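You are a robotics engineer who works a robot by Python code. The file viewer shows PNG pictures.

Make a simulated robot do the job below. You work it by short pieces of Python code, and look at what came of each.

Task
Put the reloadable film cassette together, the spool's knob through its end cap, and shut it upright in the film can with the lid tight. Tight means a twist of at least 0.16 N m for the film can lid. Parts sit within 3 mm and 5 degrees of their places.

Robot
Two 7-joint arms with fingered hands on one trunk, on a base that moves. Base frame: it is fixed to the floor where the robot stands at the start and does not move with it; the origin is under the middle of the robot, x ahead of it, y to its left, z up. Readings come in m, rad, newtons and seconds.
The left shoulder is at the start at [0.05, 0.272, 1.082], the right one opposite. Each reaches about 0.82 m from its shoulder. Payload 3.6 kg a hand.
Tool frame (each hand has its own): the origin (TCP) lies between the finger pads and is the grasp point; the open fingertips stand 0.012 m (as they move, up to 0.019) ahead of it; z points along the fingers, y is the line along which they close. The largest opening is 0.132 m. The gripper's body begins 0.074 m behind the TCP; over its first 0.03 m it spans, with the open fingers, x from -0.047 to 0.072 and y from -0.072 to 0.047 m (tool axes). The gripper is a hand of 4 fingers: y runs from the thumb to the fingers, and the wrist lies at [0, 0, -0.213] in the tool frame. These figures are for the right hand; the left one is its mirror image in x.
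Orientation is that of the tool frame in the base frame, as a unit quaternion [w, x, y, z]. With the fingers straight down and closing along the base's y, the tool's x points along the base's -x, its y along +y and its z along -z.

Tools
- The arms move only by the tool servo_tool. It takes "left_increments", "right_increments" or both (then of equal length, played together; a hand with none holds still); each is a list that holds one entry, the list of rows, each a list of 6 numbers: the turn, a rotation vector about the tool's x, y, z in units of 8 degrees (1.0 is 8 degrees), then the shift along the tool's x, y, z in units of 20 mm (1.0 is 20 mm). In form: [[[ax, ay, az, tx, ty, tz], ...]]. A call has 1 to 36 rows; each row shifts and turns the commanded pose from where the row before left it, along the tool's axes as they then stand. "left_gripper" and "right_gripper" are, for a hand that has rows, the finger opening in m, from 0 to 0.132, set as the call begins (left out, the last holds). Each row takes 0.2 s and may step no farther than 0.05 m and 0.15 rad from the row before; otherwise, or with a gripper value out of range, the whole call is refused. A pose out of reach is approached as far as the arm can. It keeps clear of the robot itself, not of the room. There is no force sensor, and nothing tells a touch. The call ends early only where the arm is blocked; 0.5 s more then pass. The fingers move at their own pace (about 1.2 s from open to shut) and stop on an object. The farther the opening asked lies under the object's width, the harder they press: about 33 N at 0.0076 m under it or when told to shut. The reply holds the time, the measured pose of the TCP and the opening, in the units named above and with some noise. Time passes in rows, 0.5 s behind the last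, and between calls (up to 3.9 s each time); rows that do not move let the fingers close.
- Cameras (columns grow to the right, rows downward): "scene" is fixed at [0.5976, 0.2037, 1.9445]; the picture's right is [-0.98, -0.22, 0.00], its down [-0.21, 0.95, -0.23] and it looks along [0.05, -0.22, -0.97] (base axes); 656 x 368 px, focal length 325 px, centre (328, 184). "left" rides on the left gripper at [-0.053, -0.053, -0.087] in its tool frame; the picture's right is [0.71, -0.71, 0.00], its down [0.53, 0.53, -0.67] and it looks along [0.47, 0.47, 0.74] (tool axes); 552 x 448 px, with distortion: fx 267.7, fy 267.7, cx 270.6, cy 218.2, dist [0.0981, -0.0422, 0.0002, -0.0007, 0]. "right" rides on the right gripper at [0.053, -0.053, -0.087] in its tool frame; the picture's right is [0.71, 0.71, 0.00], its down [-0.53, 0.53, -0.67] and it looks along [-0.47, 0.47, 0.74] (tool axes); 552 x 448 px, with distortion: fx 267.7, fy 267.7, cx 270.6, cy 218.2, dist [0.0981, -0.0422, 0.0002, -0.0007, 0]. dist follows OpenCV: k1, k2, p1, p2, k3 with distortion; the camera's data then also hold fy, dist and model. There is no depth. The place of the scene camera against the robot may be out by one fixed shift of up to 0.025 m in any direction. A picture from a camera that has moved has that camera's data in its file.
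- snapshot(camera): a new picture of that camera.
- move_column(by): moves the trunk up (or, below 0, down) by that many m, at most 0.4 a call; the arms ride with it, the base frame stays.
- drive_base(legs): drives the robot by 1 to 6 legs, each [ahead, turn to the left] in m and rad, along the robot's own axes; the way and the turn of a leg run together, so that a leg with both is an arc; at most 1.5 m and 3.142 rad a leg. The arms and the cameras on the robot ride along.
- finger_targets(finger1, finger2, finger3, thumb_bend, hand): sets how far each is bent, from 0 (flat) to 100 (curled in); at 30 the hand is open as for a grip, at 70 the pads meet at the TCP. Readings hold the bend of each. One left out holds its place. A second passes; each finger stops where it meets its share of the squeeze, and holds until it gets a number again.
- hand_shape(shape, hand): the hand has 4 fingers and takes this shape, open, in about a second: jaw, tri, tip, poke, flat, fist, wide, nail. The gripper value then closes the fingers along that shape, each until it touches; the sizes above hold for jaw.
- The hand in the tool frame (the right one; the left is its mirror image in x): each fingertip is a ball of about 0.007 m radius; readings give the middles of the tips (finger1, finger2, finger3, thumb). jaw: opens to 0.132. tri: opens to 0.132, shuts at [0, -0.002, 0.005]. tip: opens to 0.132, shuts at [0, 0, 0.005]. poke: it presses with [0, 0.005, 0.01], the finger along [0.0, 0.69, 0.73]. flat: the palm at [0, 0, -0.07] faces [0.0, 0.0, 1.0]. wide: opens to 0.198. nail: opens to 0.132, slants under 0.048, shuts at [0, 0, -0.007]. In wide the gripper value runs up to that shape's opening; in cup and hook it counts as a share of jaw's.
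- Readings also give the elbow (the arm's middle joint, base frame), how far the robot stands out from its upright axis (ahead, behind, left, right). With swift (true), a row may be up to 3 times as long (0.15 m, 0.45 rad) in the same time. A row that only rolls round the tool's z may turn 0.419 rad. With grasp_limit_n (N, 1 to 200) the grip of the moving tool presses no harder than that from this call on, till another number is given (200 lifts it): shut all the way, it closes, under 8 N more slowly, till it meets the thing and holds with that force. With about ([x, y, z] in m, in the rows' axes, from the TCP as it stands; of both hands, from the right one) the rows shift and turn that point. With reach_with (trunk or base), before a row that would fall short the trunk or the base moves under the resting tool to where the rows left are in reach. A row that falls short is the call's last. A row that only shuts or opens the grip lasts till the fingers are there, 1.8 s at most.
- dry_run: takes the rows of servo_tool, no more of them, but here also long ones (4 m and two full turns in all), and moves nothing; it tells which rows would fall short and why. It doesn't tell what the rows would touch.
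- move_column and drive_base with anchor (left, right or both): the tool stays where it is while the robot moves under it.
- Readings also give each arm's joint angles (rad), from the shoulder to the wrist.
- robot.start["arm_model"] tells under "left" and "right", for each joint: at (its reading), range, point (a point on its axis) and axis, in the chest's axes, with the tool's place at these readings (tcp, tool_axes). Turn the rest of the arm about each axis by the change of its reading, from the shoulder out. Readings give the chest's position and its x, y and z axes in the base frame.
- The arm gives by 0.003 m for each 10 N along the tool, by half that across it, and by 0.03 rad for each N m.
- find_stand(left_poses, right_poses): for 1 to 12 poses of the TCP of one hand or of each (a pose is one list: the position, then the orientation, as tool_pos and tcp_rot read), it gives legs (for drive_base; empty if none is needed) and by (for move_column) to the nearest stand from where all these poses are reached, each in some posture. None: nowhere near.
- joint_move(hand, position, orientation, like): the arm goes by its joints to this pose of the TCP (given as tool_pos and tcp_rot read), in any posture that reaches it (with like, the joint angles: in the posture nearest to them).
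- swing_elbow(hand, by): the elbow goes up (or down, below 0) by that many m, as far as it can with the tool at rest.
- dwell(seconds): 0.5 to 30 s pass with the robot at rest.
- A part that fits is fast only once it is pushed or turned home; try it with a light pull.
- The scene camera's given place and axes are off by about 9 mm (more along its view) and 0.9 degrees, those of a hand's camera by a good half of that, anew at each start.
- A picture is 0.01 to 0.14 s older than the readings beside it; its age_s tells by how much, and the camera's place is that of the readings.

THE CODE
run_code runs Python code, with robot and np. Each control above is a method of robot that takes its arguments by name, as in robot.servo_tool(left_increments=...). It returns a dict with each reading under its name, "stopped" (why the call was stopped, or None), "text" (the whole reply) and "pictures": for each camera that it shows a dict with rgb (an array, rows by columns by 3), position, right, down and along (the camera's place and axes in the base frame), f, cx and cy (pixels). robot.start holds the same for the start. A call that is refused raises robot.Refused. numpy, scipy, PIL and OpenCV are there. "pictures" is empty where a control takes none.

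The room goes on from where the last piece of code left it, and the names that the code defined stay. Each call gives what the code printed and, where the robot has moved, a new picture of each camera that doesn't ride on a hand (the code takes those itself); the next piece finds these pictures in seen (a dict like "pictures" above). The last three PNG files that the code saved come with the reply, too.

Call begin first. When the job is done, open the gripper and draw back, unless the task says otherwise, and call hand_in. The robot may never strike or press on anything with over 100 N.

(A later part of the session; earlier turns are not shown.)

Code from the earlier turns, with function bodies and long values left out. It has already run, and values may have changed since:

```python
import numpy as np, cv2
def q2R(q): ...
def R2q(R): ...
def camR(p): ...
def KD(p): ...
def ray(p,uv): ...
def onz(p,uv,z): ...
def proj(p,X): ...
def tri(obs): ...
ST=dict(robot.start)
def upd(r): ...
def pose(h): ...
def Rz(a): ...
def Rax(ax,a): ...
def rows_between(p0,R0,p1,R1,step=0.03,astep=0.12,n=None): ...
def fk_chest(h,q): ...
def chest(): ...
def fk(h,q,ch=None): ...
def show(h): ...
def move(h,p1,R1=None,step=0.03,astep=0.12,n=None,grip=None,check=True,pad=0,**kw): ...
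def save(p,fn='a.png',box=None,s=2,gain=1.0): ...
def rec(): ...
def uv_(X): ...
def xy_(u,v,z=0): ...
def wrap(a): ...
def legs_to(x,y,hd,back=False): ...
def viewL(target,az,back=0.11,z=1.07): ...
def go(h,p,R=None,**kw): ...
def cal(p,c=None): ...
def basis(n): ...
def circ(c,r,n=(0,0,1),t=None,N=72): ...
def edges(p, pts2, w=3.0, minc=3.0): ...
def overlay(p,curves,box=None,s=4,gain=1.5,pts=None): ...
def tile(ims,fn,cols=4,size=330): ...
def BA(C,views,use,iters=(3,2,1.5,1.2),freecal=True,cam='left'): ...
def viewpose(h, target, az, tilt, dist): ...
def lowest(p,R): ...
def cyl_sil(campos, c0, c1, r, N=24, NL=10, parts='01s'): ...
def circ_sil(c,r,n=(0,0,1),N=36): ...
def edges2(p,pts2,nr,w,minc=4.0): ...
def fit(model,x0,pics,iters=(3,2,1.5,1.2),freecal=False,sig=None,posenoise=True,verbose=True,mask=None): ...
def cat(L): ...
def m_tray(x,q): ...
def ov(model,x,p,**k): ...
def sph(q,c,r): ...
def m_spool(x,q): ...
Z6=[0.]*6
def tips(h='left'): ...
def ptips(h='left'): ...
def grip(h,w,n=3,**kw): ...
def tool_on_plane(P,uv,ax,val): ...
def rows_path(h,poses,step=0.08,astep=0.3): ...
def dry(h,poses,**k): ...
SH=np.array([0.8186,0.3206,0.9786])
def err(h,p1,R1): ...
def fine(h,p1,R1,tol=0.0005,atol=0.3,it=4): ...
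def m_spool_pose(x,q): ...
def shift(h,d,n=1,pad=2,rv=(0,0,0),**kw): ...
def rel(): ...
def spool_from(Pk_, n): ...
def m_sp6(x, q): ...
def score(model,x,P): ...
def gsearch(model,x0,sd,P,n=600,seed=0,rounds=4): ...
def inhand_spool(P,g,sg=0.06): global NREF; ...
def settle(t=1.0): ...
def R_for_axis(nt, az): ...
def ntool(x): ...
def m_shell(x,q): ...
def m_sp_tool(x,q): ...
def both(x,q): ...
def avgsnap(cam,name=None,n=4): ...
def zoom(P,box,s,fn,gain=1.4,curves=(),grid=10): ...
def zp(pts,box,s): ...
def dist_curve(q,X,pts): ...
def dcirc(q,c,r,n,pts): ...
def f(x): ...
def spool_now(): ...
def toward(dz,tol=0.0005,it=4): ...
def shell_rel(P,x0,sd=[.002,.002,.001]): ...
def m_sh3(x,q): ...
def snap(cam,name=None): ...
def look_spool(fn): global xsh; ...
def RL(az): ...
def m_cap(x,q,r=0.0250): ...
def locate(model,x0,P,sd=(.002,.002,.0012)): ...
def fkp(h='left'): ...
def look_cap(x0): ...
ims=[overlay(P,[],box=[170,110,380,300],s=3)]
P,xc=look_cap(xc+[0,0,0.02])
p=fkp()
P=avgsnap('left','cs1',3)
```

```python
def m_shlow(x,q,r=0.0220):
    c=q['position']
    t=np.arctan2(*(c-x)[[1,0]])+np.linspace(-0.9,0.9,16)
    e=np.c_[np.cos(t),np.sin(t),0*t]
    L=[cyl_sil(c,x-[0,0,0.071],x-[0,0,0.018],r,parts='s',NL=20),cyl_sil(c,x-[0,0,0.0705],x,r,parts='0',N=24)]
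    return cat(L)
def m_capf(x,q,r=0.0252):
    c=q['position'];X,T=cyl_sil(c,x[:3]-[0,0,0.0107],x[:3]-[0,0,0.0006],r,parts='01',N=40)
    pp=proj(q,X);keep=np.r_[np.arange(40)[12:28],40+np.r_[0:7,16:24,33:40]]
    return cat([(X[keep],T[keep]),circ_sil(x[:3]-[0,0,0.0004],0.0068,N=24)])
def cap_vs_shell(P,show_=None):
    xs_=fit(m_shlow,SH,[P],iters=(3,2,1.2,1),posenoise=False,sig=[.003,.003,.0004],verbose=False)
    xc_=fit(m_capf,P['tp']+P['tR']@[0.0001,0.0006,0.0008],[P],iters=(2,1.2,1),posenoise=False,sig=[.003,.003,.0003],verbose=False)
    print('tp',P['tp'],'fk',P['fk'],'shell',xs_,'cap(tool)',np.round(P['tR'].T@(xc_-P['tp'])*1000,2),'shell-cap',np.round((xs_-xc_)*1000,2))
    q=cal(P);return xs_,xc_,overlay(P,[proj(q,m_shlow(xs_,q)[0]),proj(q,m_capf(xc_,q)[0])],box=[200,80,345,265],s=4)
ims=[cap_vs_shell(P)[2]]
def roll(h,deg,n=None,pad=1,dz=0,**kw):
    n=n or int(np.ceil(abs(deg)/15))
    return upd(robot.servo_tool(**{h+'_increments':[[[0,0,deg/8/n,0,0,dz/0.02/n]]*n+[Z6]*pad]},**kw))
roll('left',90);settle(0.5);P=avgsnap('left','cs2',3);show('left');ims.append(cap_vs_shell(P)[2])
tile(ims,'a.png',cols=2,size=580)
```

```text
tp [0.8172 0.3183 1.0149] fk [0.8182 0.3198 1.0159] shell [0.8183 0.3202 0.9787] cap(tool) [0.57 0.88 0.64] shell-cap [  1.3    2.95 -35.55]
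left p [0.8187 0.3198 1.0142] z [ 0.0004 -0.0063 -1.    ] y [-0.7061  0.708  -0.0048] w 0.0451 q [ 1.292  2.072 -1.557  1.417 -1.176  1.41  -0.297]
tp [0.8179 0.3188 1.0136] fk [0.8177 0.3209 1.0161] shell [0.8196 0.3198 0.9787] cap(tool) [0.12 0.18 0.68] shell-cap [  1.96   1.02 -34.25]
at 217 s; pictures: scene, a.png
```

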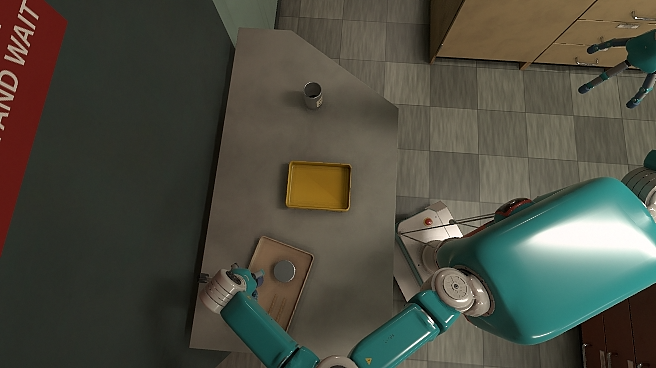

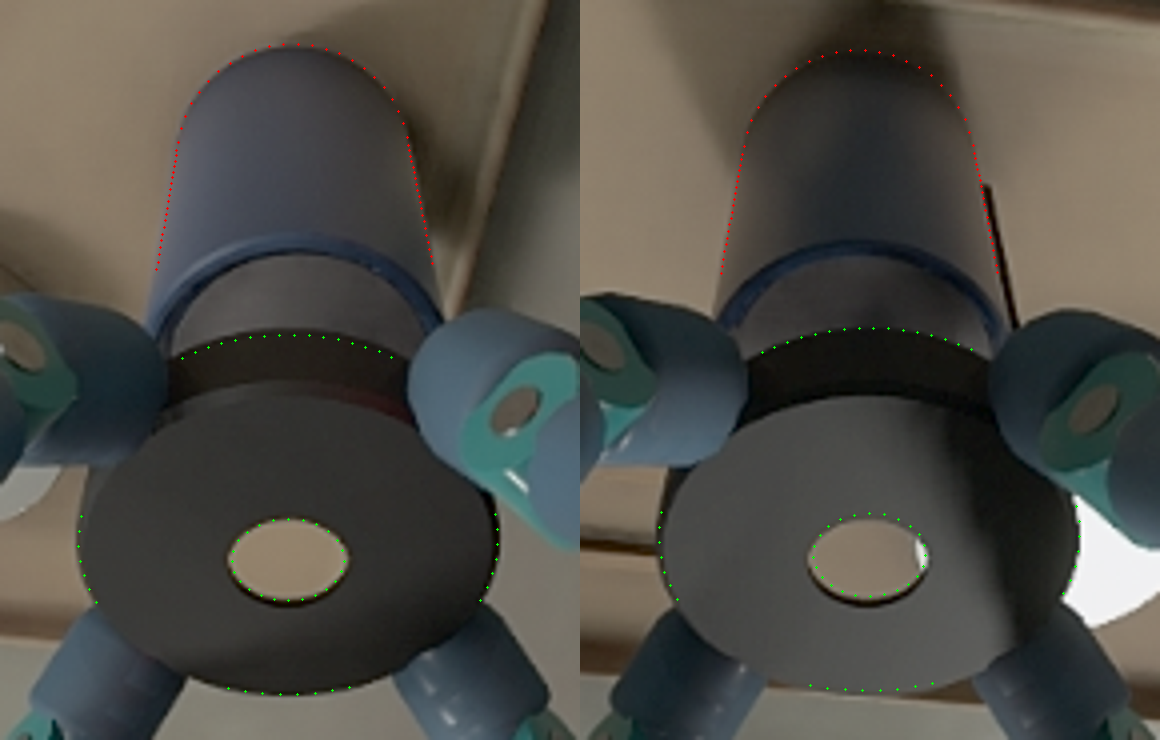

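```python
shift('left',[0.0019,0.001,-0.019],n=5,pad=3,rv=(0.25,0,0));settle(0.5);show('left')
P=avgsnap('left','cs3',3);xs_,xc_,I=cap_vs_shell(P)
q=cal(P);ax=np.r_[xc_[:2],SH[2]]
zoom(P,(200,90,345,265),6,'a.png',curves=[proj(q,m_shlow(ax,q)[0])])
```

```text
shift [  1.9   1.  -19. ] moved [  2.3   1.5 -19.6] rot [ 0.47  0.07 -0.  ] at [0.821  0.3213 0.9946]
left p [0.8211 0.3213 0.9946] z [-0.0008  0.0018 -1.    ] y [-0.7061  0.7081  0.0018] w 0.0451 q [ 1.264  2.053 -1.59   1.414 -1.166  1.354 -0.304]
tp [0.82   0.3208 0.9949] fk [0.8204 0.3222 0.9971] shell [0.8192 0.3202 0.9787] cap(tool) [-0.06  0.19  0.73] shell-cap [ -0.66  -0.8  -15.51]
at 221 s; pictures: scene, a.png
```

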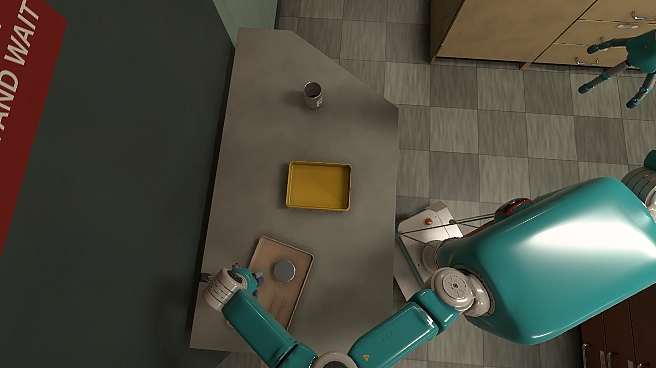

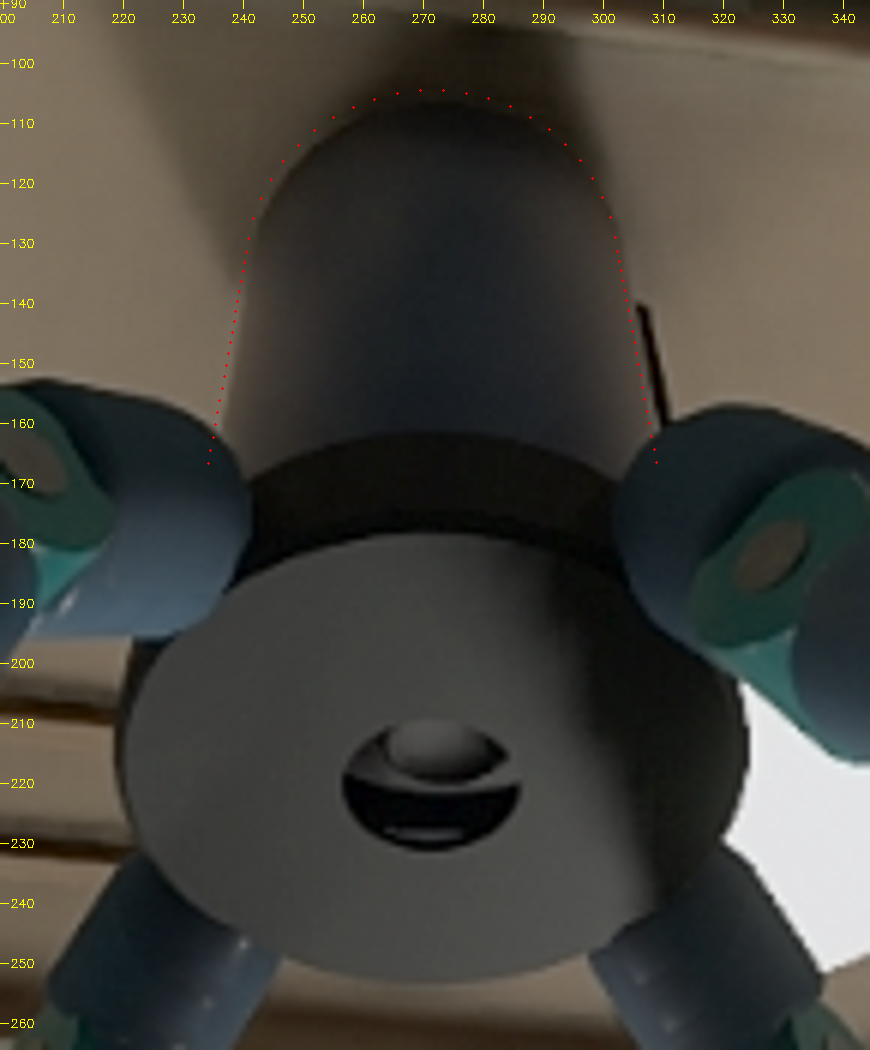

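```python
shift('left',[-0.0003,-0.0008,0],pad=3);settle(0.5)
P=avgsnap('left','cs4',2);xs_,xc_,I=cap_vs_shell(P);q=cal(P)
ims=[overlay(P,[proj(q,m_shlow(np.r_[xc_[:2],SH[2]],q)[0])],box=[200,90,345,265],s=5)]
roll('left',-90);settle(0.5)
P=avgsnap('left','cs5',2);xs_,xc_,I=cap_vs_shell(P);q=cal(P)
ims.append(overlay(P,[proj(q,m_shlow(np.r_[xc_[:2],SH[2]],q)[0])],box=[200,90,345,265],s=5))
tile(ims,'a.png',cols=2,size=725)
```

```text
shift [-0.3 -0.8  0. ] moved [-0.1 -0.5  1.1] rot [0. 0. 0.] at [0.8209 0.3207 0.9957]
tp [0.8199 0.3198 0.9963] fk [0.8204 0.3217 0.9979] shell [0.819  0.3203 0.9787] cap(tool) [0.02 0.11 0.78] shell-cap [ -0.83   0.46 -16.85]
tp [0.8205 0.3189 0.9945] fk [0.8208 0.3215 0.9963] shell [0.8189 0.3208 0.9787] cap(tool) [0.43 1.02 0.67] shell-cap [ -1.19   2.92 -15.09]
at 227 s; pictures: scene, a.png
```

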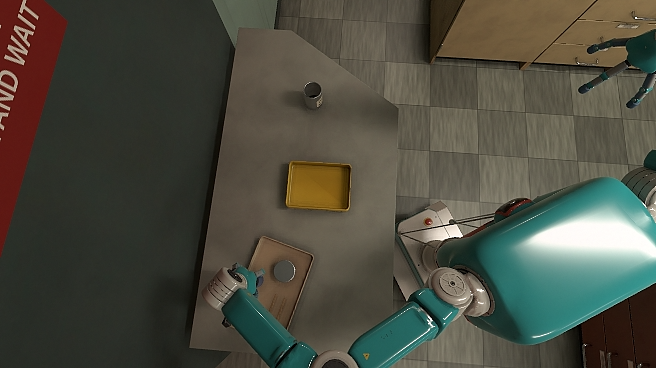

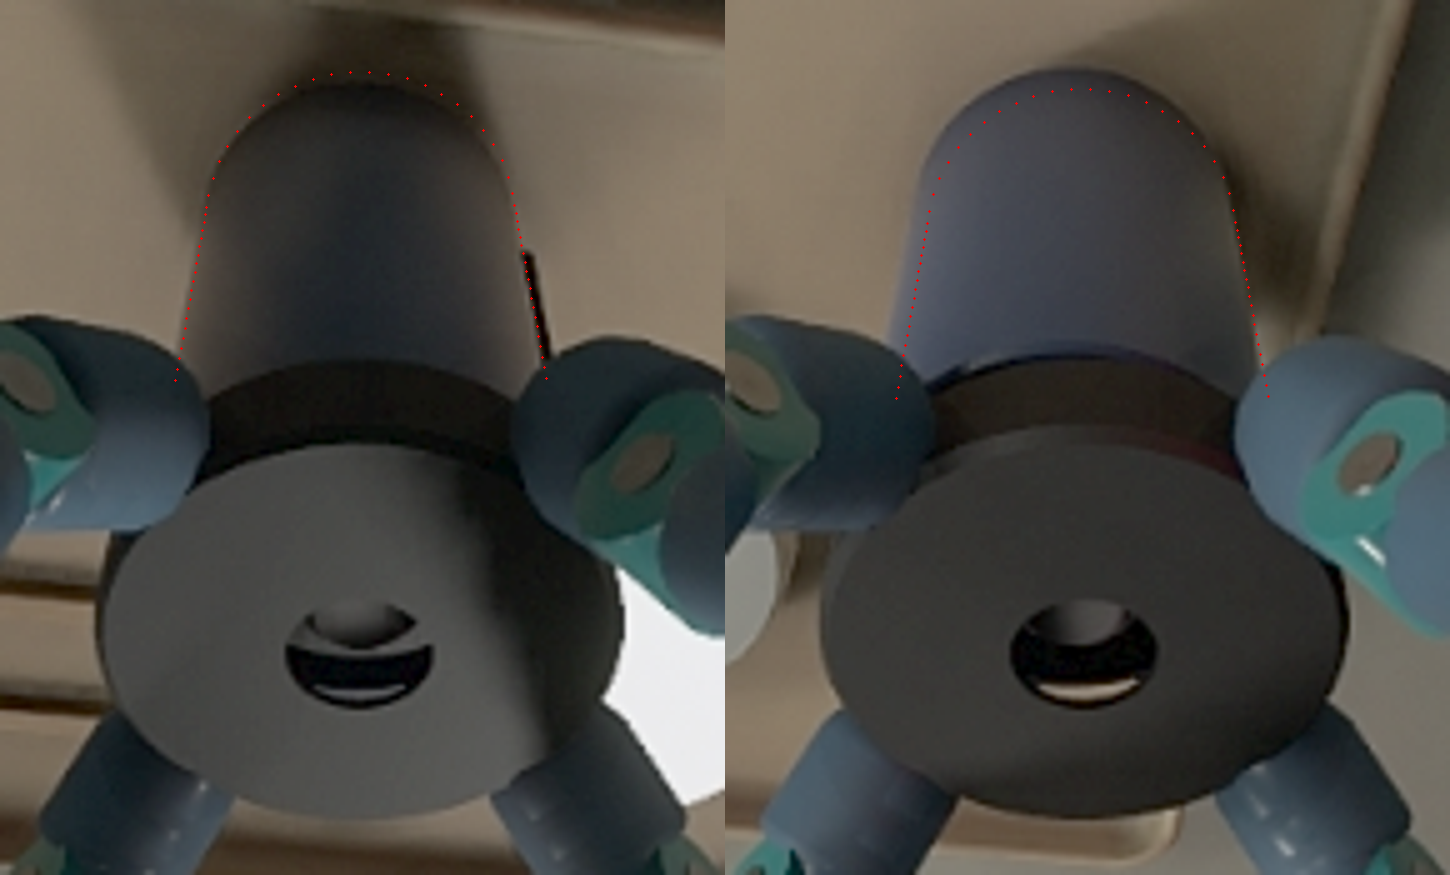

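```python
def capview():
    P=avgsnap('left',None,2);xs_,xc_,I=cap_vs_shell(P);q=cal(P)
    return overlay(P,[proj(q,m_shlow(np.r_[xc_[:2],SH[2]],q)[0])],box=[200,90,345,265],s=5)
shift('left',[-0.0011,0.002,-0.002],n=2,pad=3);ims=[capview()]
tile(ims,'a.png',cols=1,size=725)
```

```text
shift [-1.1  2.  -2. ] moved [-2.   2.4 -0.9] rot [0. 0. 0.] at [0.818  0.3215 0.994 ]
tp [0.8189 0.3209 0.9946] fk [0.8184 0.3228 0.9956] shell [0.8193 0.3208 0.9787] cap(tool) [-0.06  0.18  0.68] shell-cap [  0.61  -0.07 -15.25]
at 230 s; pictures: scene, a.png
```

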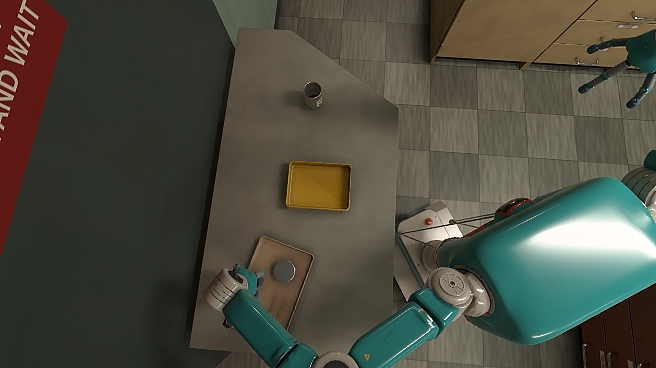

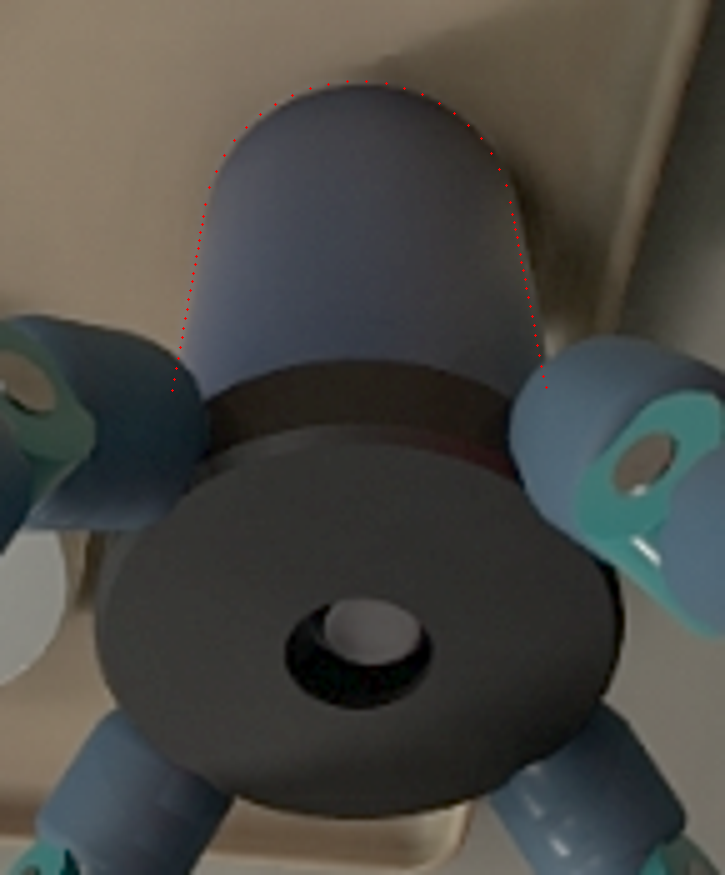

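```python
shift('left',[0.0006,0,-0.003],n=2,pad=3);ims=[capview()]
shift('left',[0.0,0,-0.002],n=2,pad=3);ims.append(capview());ptips()
tile(ims,'a.png',cols=2,size=725)
```

```text
shift [ 0.6  0.  -3. ] moved [ 1.1  0.8 -2.9] rot [0. 0. 0.] at [0.8191 0.3223 0.9911]
tp [0.8191 0.322  0.9915] fk [0.8193 0.3231 0.9933] shell [0.8193 0.321  0.9787] cap(tool) [-0.34  0.51  0.78] shell-cap [  0.82  -0.81 -12.07]
shift [ 0.  0. -2.] moved [ 0.9  0.7 -2.6] rot [-0.15 -0.06 -0.  ] at [0.82   0.323  0.9885]
tp [0.8184 0.3223 0.9894] fk [0.8188 0.3229 0.9905] shell [0.8186 0.3214 0.9787] cap(tool) [-0.26  0.39  0.72] shell-cap [  0.63  -0.87 -10.05]
jaw [57.0, 57.0, 57.0, 57.0] w 0.045 [[-28.7, -0.1, 4.8], [0.8, 29.6, 4.4], [29.4, -0.2, 4.2], [-0.2, -27.4, 5.0]]
at 235 s; pictures: scene, a.png
```

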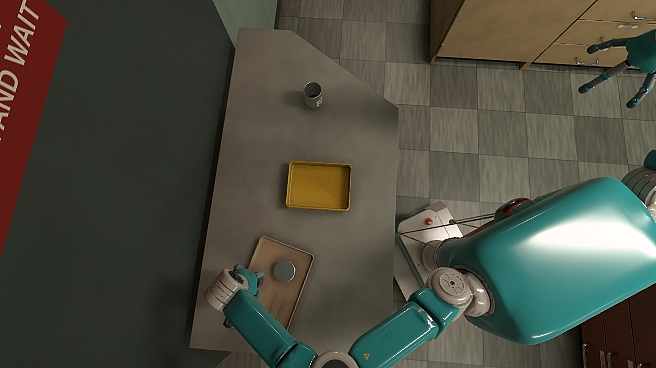

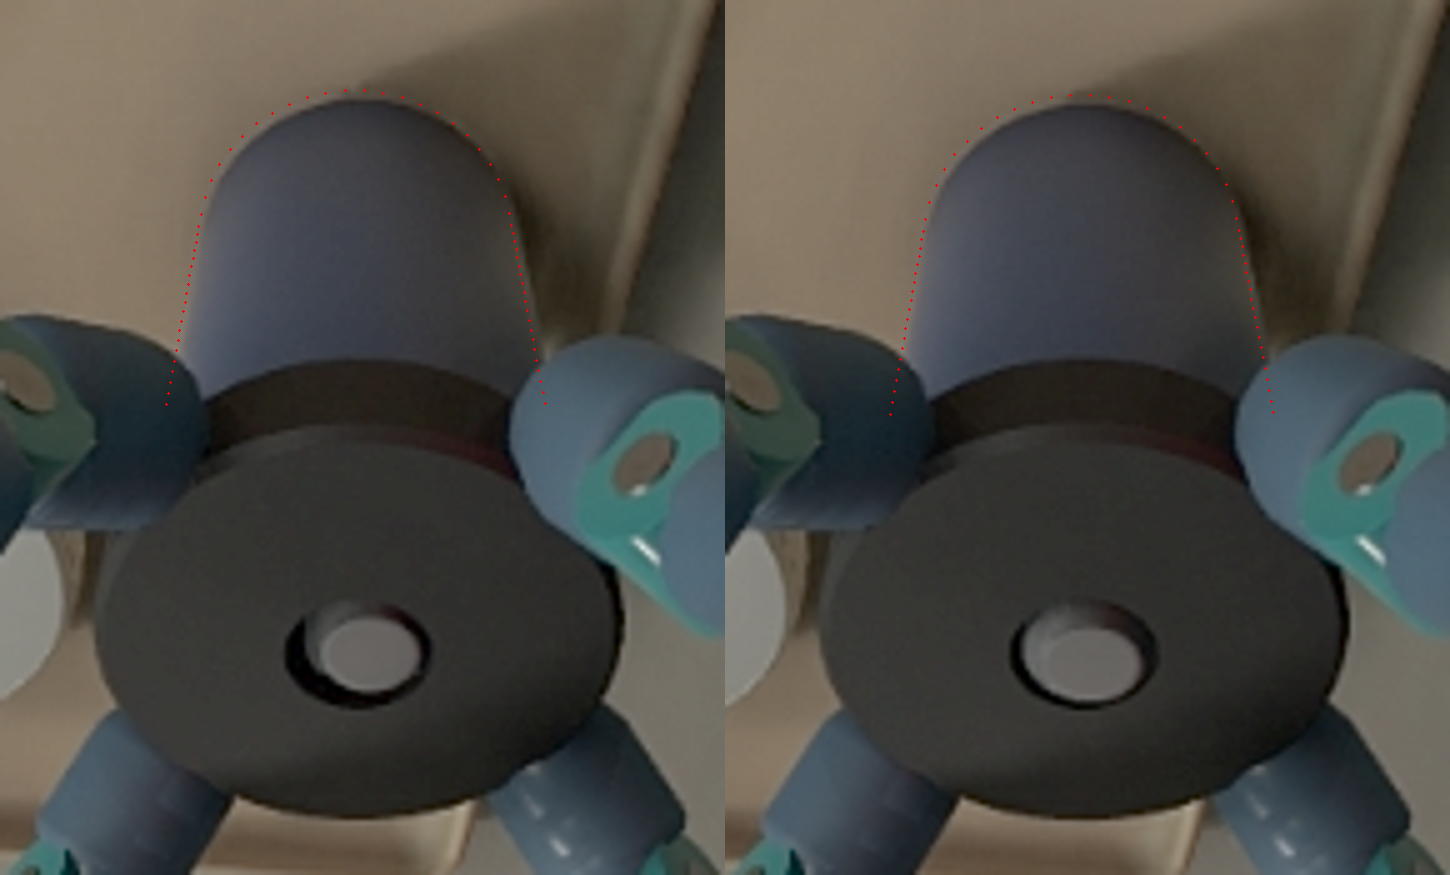

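```python
ims=[]
for d in ([0.0004,-0.0005,-0.0025],[0,0,-0.0025],[0,0,-0.0025]):
    shift('left',d,n=2,pad=3);ims.append(capview());ptips()
tile(ims,'a.png',cols=3,size=530)
```

```text
shift [ 0.4 -0.5 -2.5] moved [-0.9 -0.8 -1.9] rot [0.15 0.06 0.  ] at [0.8191 0.3222 0.9866]
tp [0.8188 0.3229 0.9862] fk [0.8187 0.3232 0.9887] shell [0.8187 0.3222 0.9787] cap(tool) [-0.29  0.43  0.72] shell-cap [ 0.49 -0.57 -6.83]
jaw [57.0, 57.0, 57.0, 57.0] w 0.045 [[-28.7, -0.1, 4.8], [0.8, 29.6, 4.4], [29.4, -0.2, 4.2], [-0.2, -27.4, 5.0]]
shift [ 0.   0.  -2.5] moved [-0.8 -0.6 -3.2] rot [0. 0. 0.] at [0.8184 0.3217 0.9835]
tp [0.8189 0.3206 0.9839] fk [0.8186 0.3227 0.9856] shell [0.8191 0.3209 0.9787] cap(tool) [-0.28  0.39  0.74] shell-cap [ 0.67  0.38 -4.52]
jaw [57.0, 57.0, 57.0, 57.0] w 0.045 [[-28.7, -0.1, 4.8], [0.8, 29.6, 4.4], [29.4, -0.2, 4.2], [-0.2, -27.4, 5.0]]
shift [ 0.   0.  -2.5] moved [ 1.3  0.1 -2.7] rot [0. 0. 0.] at [0.8198 0.3218 0.9808]
tp [0.8209 0.3221 0.9814] fk [0.8206 0.3229 0.9836] shell [0.8198 0.3225 0.9787] cap(tool) [-0.03  0.15  0.71] shell-cap [-0.97  0.5  -2.04]
jaw [57.0, 57.0, 57.0, 56.0] w 0.0457 [[-28.7, -0.1, 4.8], [0.8, 29.6, 4.4], [29.4, -0.2, 4.2], [-0.2, -27.4, 5.0]]
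at 243 s; pictures: scene, a.png
```

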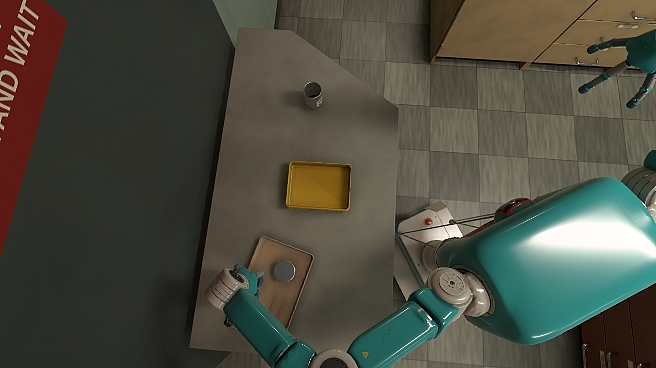

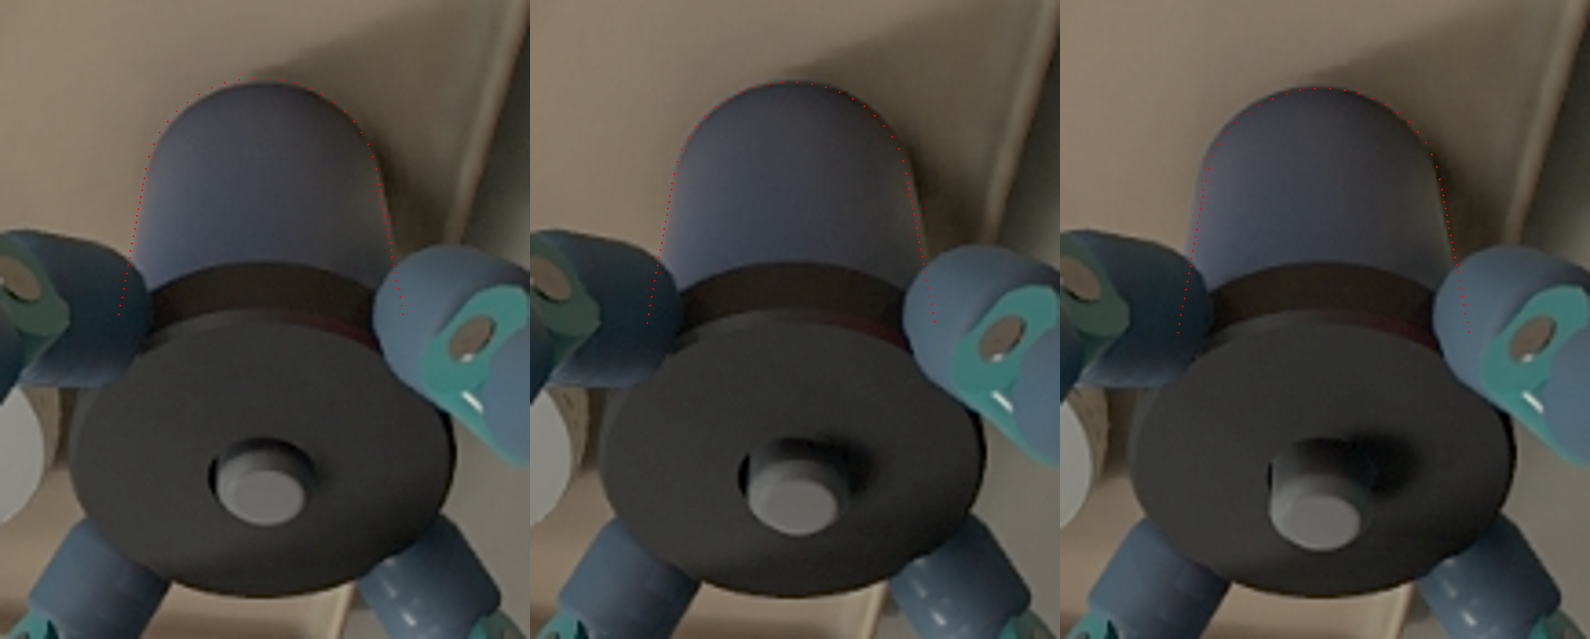

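```python
ims=[]
for d in ([-0.0008,0,-0.002],[0,0,-0.0025],[0,0,-0.0025]):
    shift('left',d,n=2,pad=3);ims.append(capview());ptips()
tile(ims,'a.png',cols=3,size=530)
```

```text
shift [-0.8  0.  -2. ] moved [-0.9 -2.1  1.3] rot [-0.19 -0.17 -0.11] at [0.819  0.3197 0.9821]
tp [0.8177 0.3215 0.9809] fk [0.8179 0.3211 0.9826] shell [0.8183 0.3223 0.9787] cap(tool) [0.07 0.2  0.78] shell-cap [ 0.63  1.   -1.41]
jaw [57.0, 57.0, 57.0, 56.0] w 0.0458 [[-28.7, -0.1, 4.8], [0.8, 29.6, 4.4], [29.4, -0.2, 4.2], [-0.2, -27.4, 5.0]]
shift [ 0.   0.  -2.5] moved [ 0.2  0.2 -0.5] rot [-0.04 -0.11 -0.  ] at [0.8192 0.3199 0.9816]
tp [0.8181 0.3205 0.9805] fk [0.8175 0.3218 0.9818] shell [0.8183 0.3211 0.9787] cap(tool) [-0.04  0.83  0.77] shell-cap [ 0.85  1.19 -1.04]
jaw [57.0, 57.0, 57.0, 56.0] w 0.0461 [[-28.7, -0.1, 4.8], [0.8, 29.6, 4.4], [29.4, -0.2, 4.2], [-0.2, -27.4, 5.0]]
shift [ 0.   0.  -2.5] moved [-2.   0.9 -0.9] rot [0. 0. 0.] at [0.8173 0.3208 0.9807]
tp [0.8181 0.3205 0.9803] fk [0.8175 0.322  0.9816] shell [0.8183 0.3211 0.9787] cap(tool) [-0.04  0.95  0.78] shell-cap [ 0.97  1.25 -0.86]
jaw [57.0, 57.0, 57.0, 56.0] w 0.0459 [[-28.7, -0.1, 4.8], [-0.3, 28.9, 3.5], [29.4, -0.2, 4.2], [-0.2, -27.4, 5.0]]
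at 250 s; pictures: scene, a.png
```

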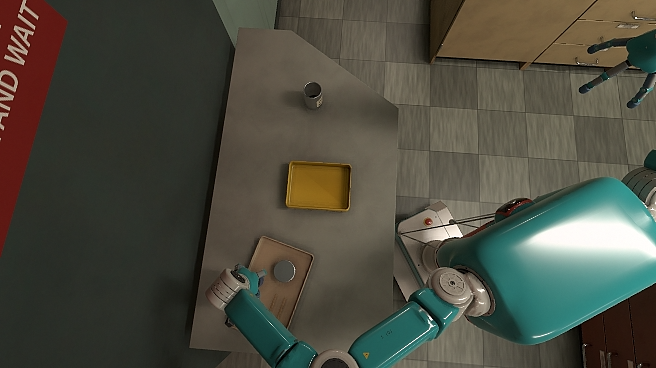

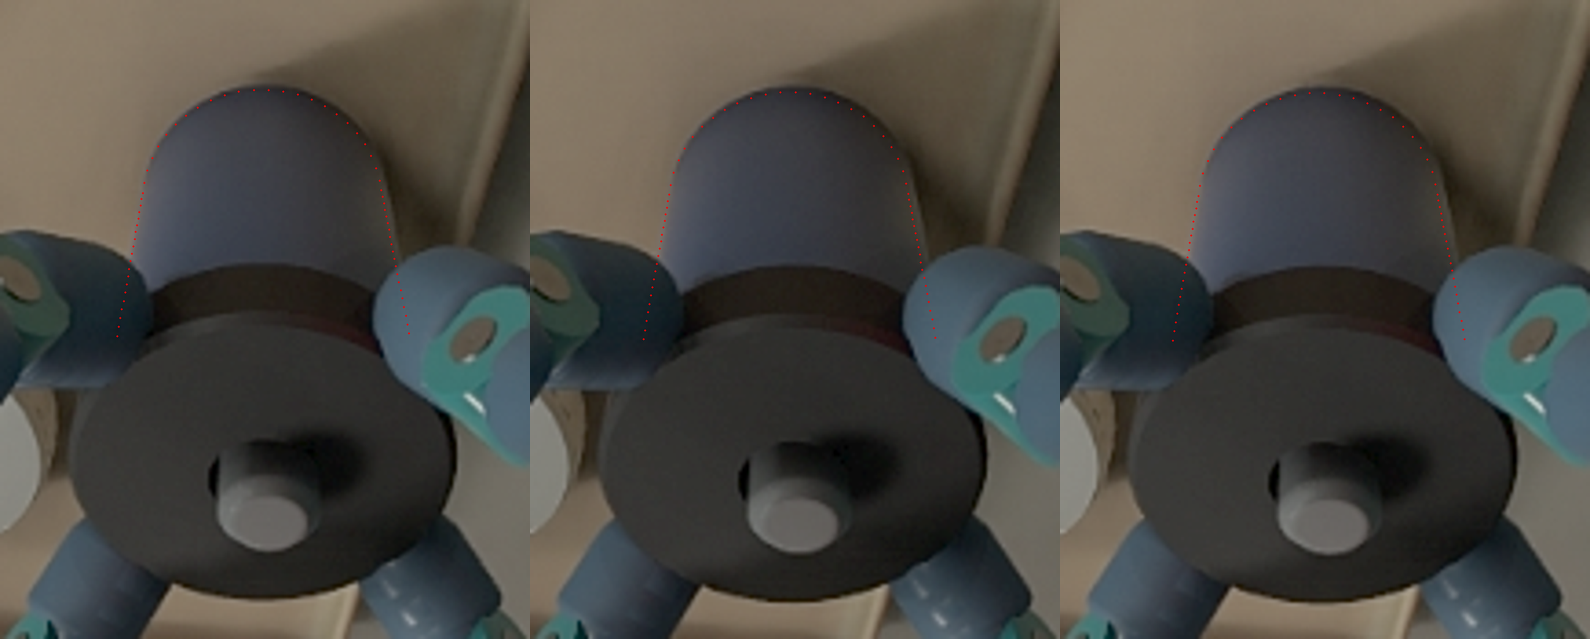

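```python
ims=[]
shift('left',[0.0004,0.0004,-0.004],n=2,pad=5);ims.append(capview());ptips()
shift('left',[0,0,0.009],n=3,pad=3);ims.append(capview());ptips()
shift('left',[0,0,0.008],n=3,pad=3);settle(0.5);P=snap('left');print(P['tp'],P['fk']);ims.append(overlay(P,[],box=[200,90,345,265],s=5));ptips()
tile(ims,'a.png',cols=3,size=530)
```

```text
shift [ 0.4  0.4 -4. ] moved [1.2 1.4 0. ] rot [ 0.02 -0.26  0.15] at [0.8185 0.3222 0.9807]
tp [0.8185 0.321  0.9796] fk [0.8179 0.322  0.9807] shell [0.8188 0.3215 0.9787] cap(tool) [1.03 0.67 0.82] shell-cap [ 0.02  1.64 -0.14]
jaw [57.0, 57.0, 57.0, 56.0] w 0.0459 [[-28.0, 0.2, 4.0], [-0.3, 28.9, 3.5], [29.4, -0.2, 4.2], [-0.2, -27.4, 5.0]]
shift [0. 0. 9.] moved [ 0.6 -0.4  0.8] rot [ 0.18  0.42 -0.15] at [0.8191 0.3218 0.9815]
tp [0.8171 0.3214 0.9813] fk [0.8178 0.3227 0.9824] shell [0.817  0.3215 0.9787] cap(tool) [0.42 0.3  0.76] shell-cap [-0.14  0.63 -1.83]
jaw [57.0, 57.0, 57.0, 56.0] w 0.0458 [[-28.2, 0.7, 5.5], [0.5, 28.9, 5.7], [29.4, -0.2, 4.2], [-0.2, -27.4, 5.0]]
shift [0. 0. 8.] moved [ 1.4 -0.9  6.9] rot [0. 0. 0.] at [0.8205 0.3208 0.9884]
[0.8198 0.3213 0.9871] [0.819  0.3227 0.9896]
jaw [57.0, 57.0, 57.0, 56.0] w 0.0458 [[-28.2, 0.7, 5.5], [0.5, 28.9, 5.7], [28.9, 0.2, 5.0], [-0.2, -27.4, 5.0]]
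at 257 s; pictures: scene, a.png
```

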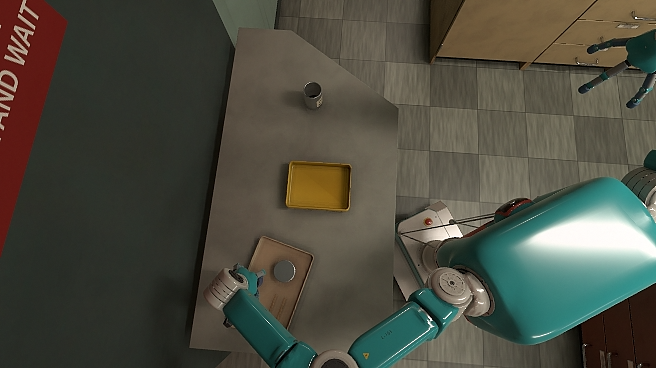

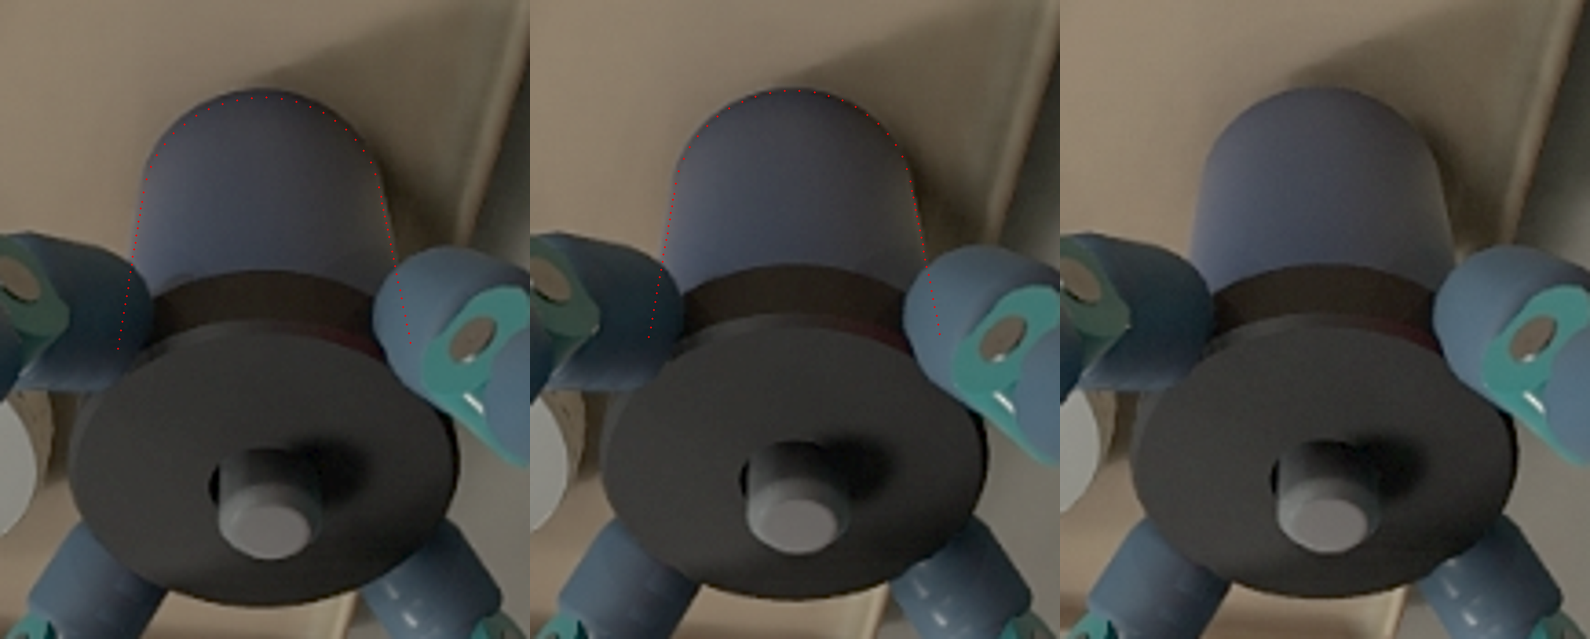

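```python
shift('left',[0,0,0.10],n=6,pad=0)
P1=xy_(0.535,-0.255);P2=xy_(0.645,-0.285);print(P1,P2)
go('left',[0.66,0.1,1.09],RL(240),step=0.02)
go('left',[P1[0],P1[1],1.05],RL(200),step=0.02);settle(0.5);show('left');ptips()
P=snap('left','p1');save(P,'a.png',gain=1.3)
```

```text
shift [  0.   0. 100.] moved [ -2.6   0.2 103.1] rot [-0.04 -0.11 -0.  ] at [0.8179 0.321  1.0913]
[ 0.5668 -0.1731  0.    ] [ 0.68   -0.1865  0.    ]
left at [0.6612 0.0997 1.0867] err mm [ 1.2 -0.3 -3.3] deg [ 0.09 -0.07  0.53] w 0.0458
left at [ 0.5683 -0.1746  1.0536] err mm [ 1.5 -1.5  3.6] deg [-0.32  0.07 -0.16] w 0.0458
left p [ 0.5679 -0.1741  1.0533] z [-0.0002 -0.0072 -1.    ] y [-0.9051  0.4252 -0.0029] w 0.0458 q [ 1.504  0.904 -1.042  1.536 -1.487  1.792  1.433]
jaw [57.0, 57.0, 57.0, 56.0] w 0.0458 [[-28.2, 0.7, 5.5], [0.5, 28.9, 5.7], [28.9, 0.2, 5.0], [-0.2, -27.4, 5.0]]
at 266 s; pictures: scene, a.png
```

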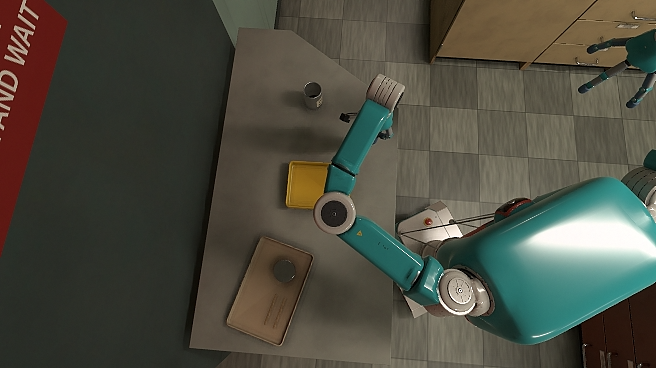

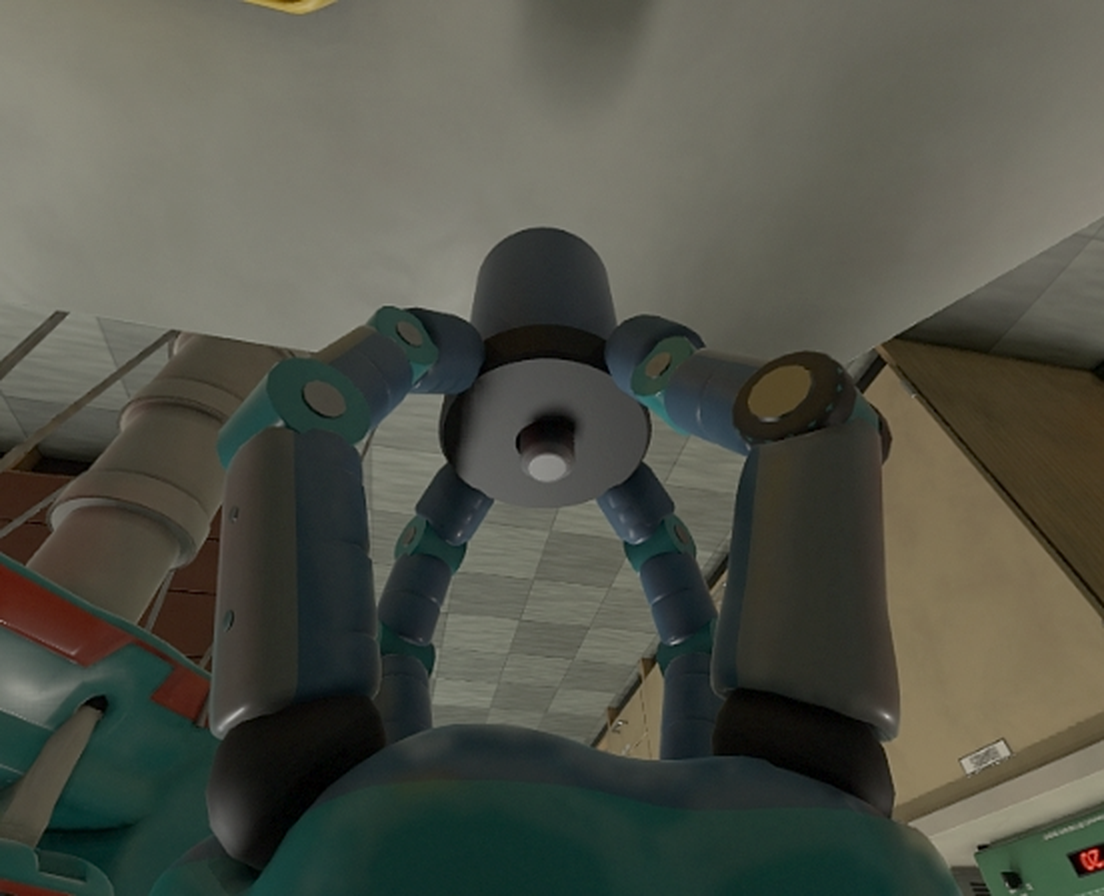

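```python
print(uv_(onz(cal(P),(120,170),0.903)),uv_(onz(cal(P),(470,160),0.903)),uv_(onz(cal(P),(150,6),0.945)),uv_(P['tp']))
shift('left',[0,0,-0.066],n=8,pad=3,rv=(0.35,0,0));settle(0.5);print(fkp())
def probe(h,step=0.002,nmax=8):
    z0=fkp(h)[2];lag=[]
    for i in range(nmax):
        p,R=pose(h)
        upd(robot.servo_tool(**{h+'_increments':[[[0.,0,0]+[float(v) for v in R.T@np.array([0,0,-step])/0.02]]+[Z6]*4]}))
        z=fkp(h)[2];lag.append(z-(z0-step*(i+1)));print(i,'fk z',round(z,4),'read',ST[h+'_tool_pos'][2],'lag mm',round(lag[-1]*1000,1))
        if lag[-1]>0.0022: break
    return lag[-1]
lag=probe('left')
save(snap('left'),'a.png',gain=1.3)
```

```text
[ 0.4382 -0.1171  0.903 ] [ 0.5153 -0.4653  0.903 ] [ 0.5886 -0.1756  0.945 ] [ 0.5351 -0.2563  1.0531]
shift [  0.   0. -66.] moved [ -2.9   1.8 -67.5] rot [ 0.45  0.15 -0.16] at [ 0.565  -0.1723  0.9858]
[ 0.5657 -0.1727  0.9886]
0 fk z 0.987 read 0.9851 lag mm 0.5
1 fk z 0.9852 read 0.9827 lag mm 0.6
2 fk z 0.9826 read 0.98 lag mm -0.0
3 fk z 0.98 read 0.9786 lag mm -0.6
4 fk z 0.9782 read 0.976 lag mm -0.4
5 fk z 0.9768 read 0.9756 lag mm 0.2
6 fk z 0.9773 read 0.9754 lag mm 2.7
at 279 s; pictures: scene, a.png
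```

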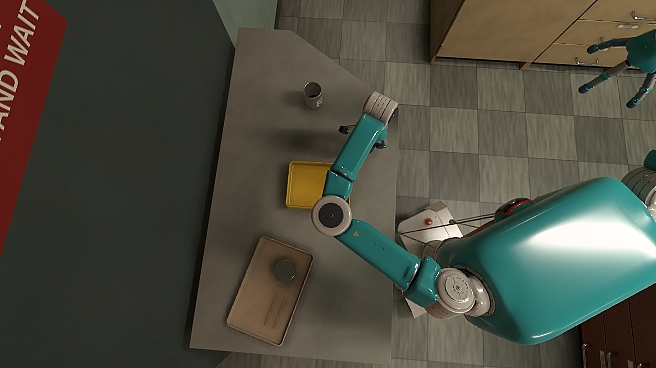

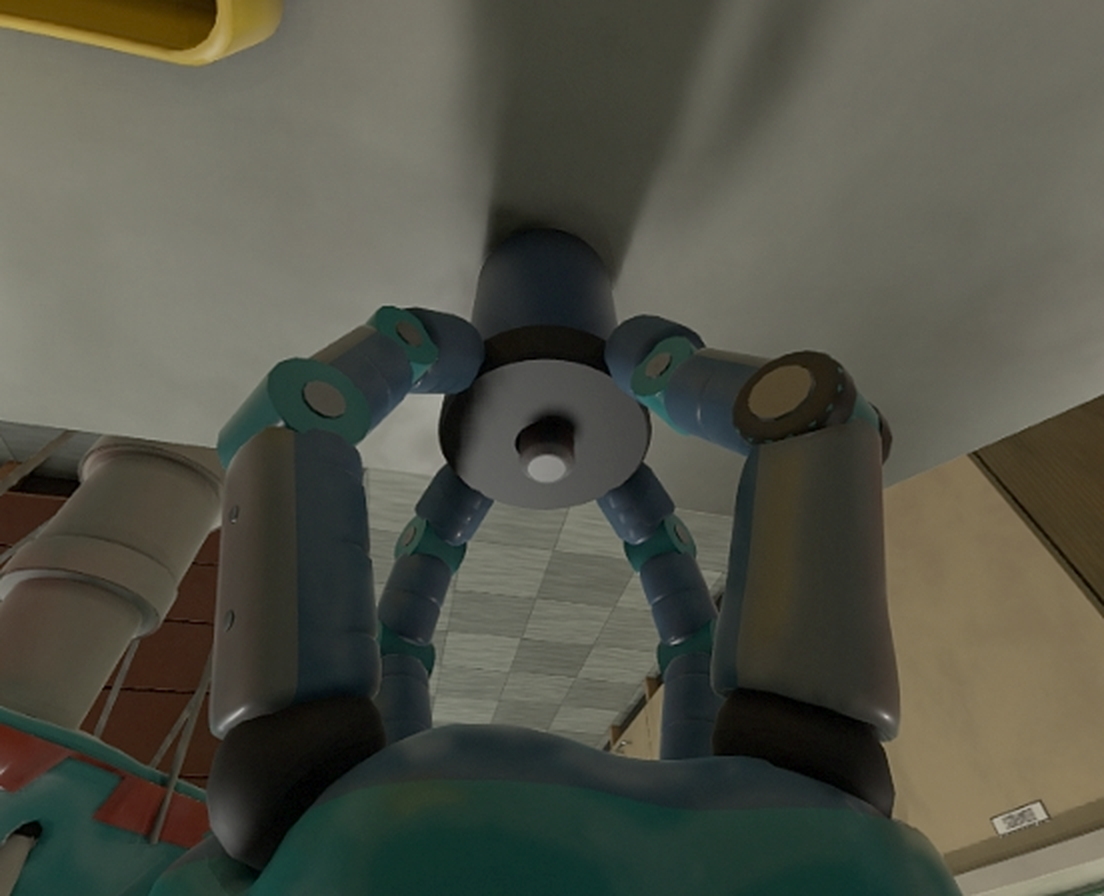

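```python
shift('left',[0,0,0.002],pad=2)
grip('left',0.075,n=5)
shift('left',[0,0,0.04],n=4,pad=2);settle(0.5)
P=snap('left','p2');save(P,'b.png',gain=1.3)
grip('left',0.132,n=2,grasp_limit_n=200)
CAN=np.array([0.783,-0.29,0.99])
go('left',[0.68,-0.20,1.09],RL(315-360+360-0) if False else RL(260),step=0.02)
show('left')
print(robot.dry_run(left_increments=[[[0,0,-45/8,0,0,0]]])['text'])
```

```text
shift [0. 0. 2.] moved [0.2 0.3 0.3] rot [ 0.1   0.06 -0.  ] at [ 0.5673 -0.1717  0.9757]
jaw [48.0, 48.0, 48.0, 47.0] w 0.074 [[-43.7, 0.6, 5.1], [0.1, 43.7, 4.2], [42.8, -0.5, 4.9], [-0.6, -44.1, 5.1]]
shift [ 0.  0. 40.] moved [ 0.3 -0.2 40.5] rot [0. 0. 0.] at [ 0.5677 -0.1719  1.016 ]
jaw [30.0, 30.0, 30.0, 30.0] w 0.1316 [[-72.8, -0.7, 5.9], [0.4, 73.8, 5.3], [72.7, 0.4, 5.5], [0.5, -73.5, 6.5]]
left at [ 0.6796 -0.2004  1.0896] err mm [-0.4 -0.4 -0.4] deg [ 0.15 -0.21  0.23] w 0.1316
left p [ 0.6796 -0.2004  1.0896] z [ 0.0036  0.0026 -1.    ] y [-0.8168 -0.5769 -0.0045] w 0.1316 q [ 1.635  0.799 -1.108  0.923 -1.564  1.843  2.005]
every row is in reach
left fingertips at the last pose, as now bent (base frame): [[0.607, -0.187, 1.084], [0.667, -0.272, 1.084], [0.751, -0.212, 1.085], [0.692, -0.128, 1.083]]
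at 288 s; pictures: scene, b.png
```

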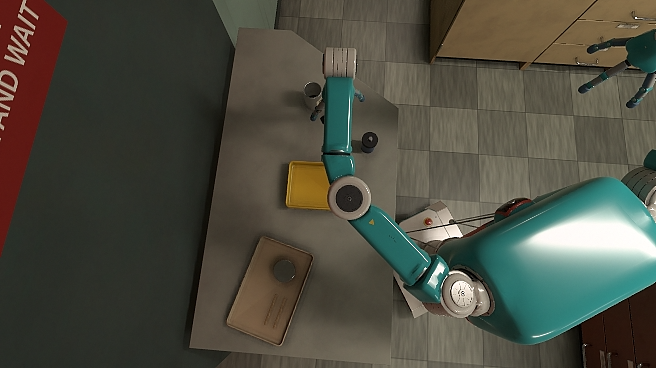

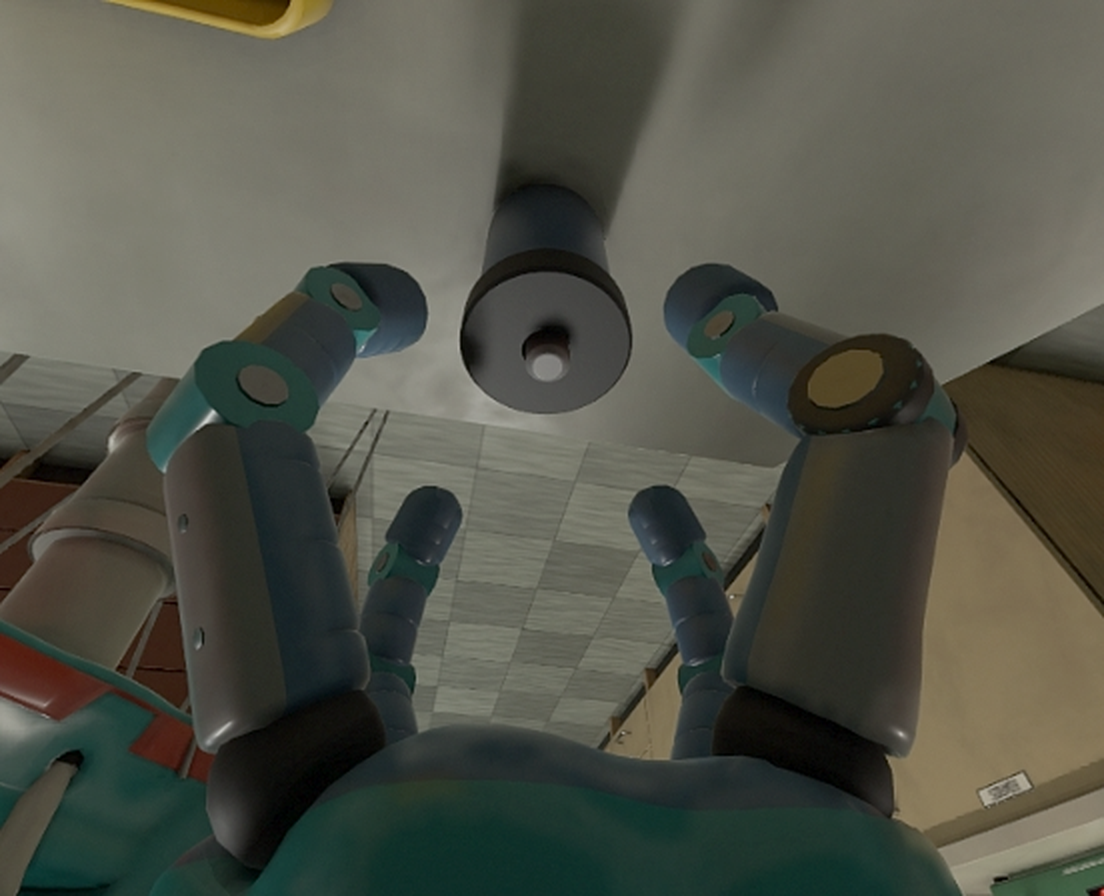

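```python
roll('left',-48);settle(0.5);Pa=avgsnap('left','can1',2);save(Pa,'a.png',gain=1.3)
go('left',[0.70,-0.17,1.02],Rax([np.sin(np.radians(305)),-np.cos(np.radians(305)),0],10)@RL(305),step=0.015);settle(0.5);Pb=avgsnap('left','can2',2);save(Pb,'b.png',gain=1.3);show('left')
```

```text
left at [ 0.6995 -0.172   1.0219] err mm [-0.5 -2.   1.9] deg [ 0.09 -0.14 -0.24] w 0.1316
left p [ 0.6999 -0.1718  1.0217] z [ 0.0994 -0.141  -0.985 ] y [-0.1841 -0.9754  0.121 ] w 0.1316 q [ 1.419  1.019 -1.084  1.339 -1.634  1.58   2.916]
at 294 s; pictures: scene, a.png, b.png
```

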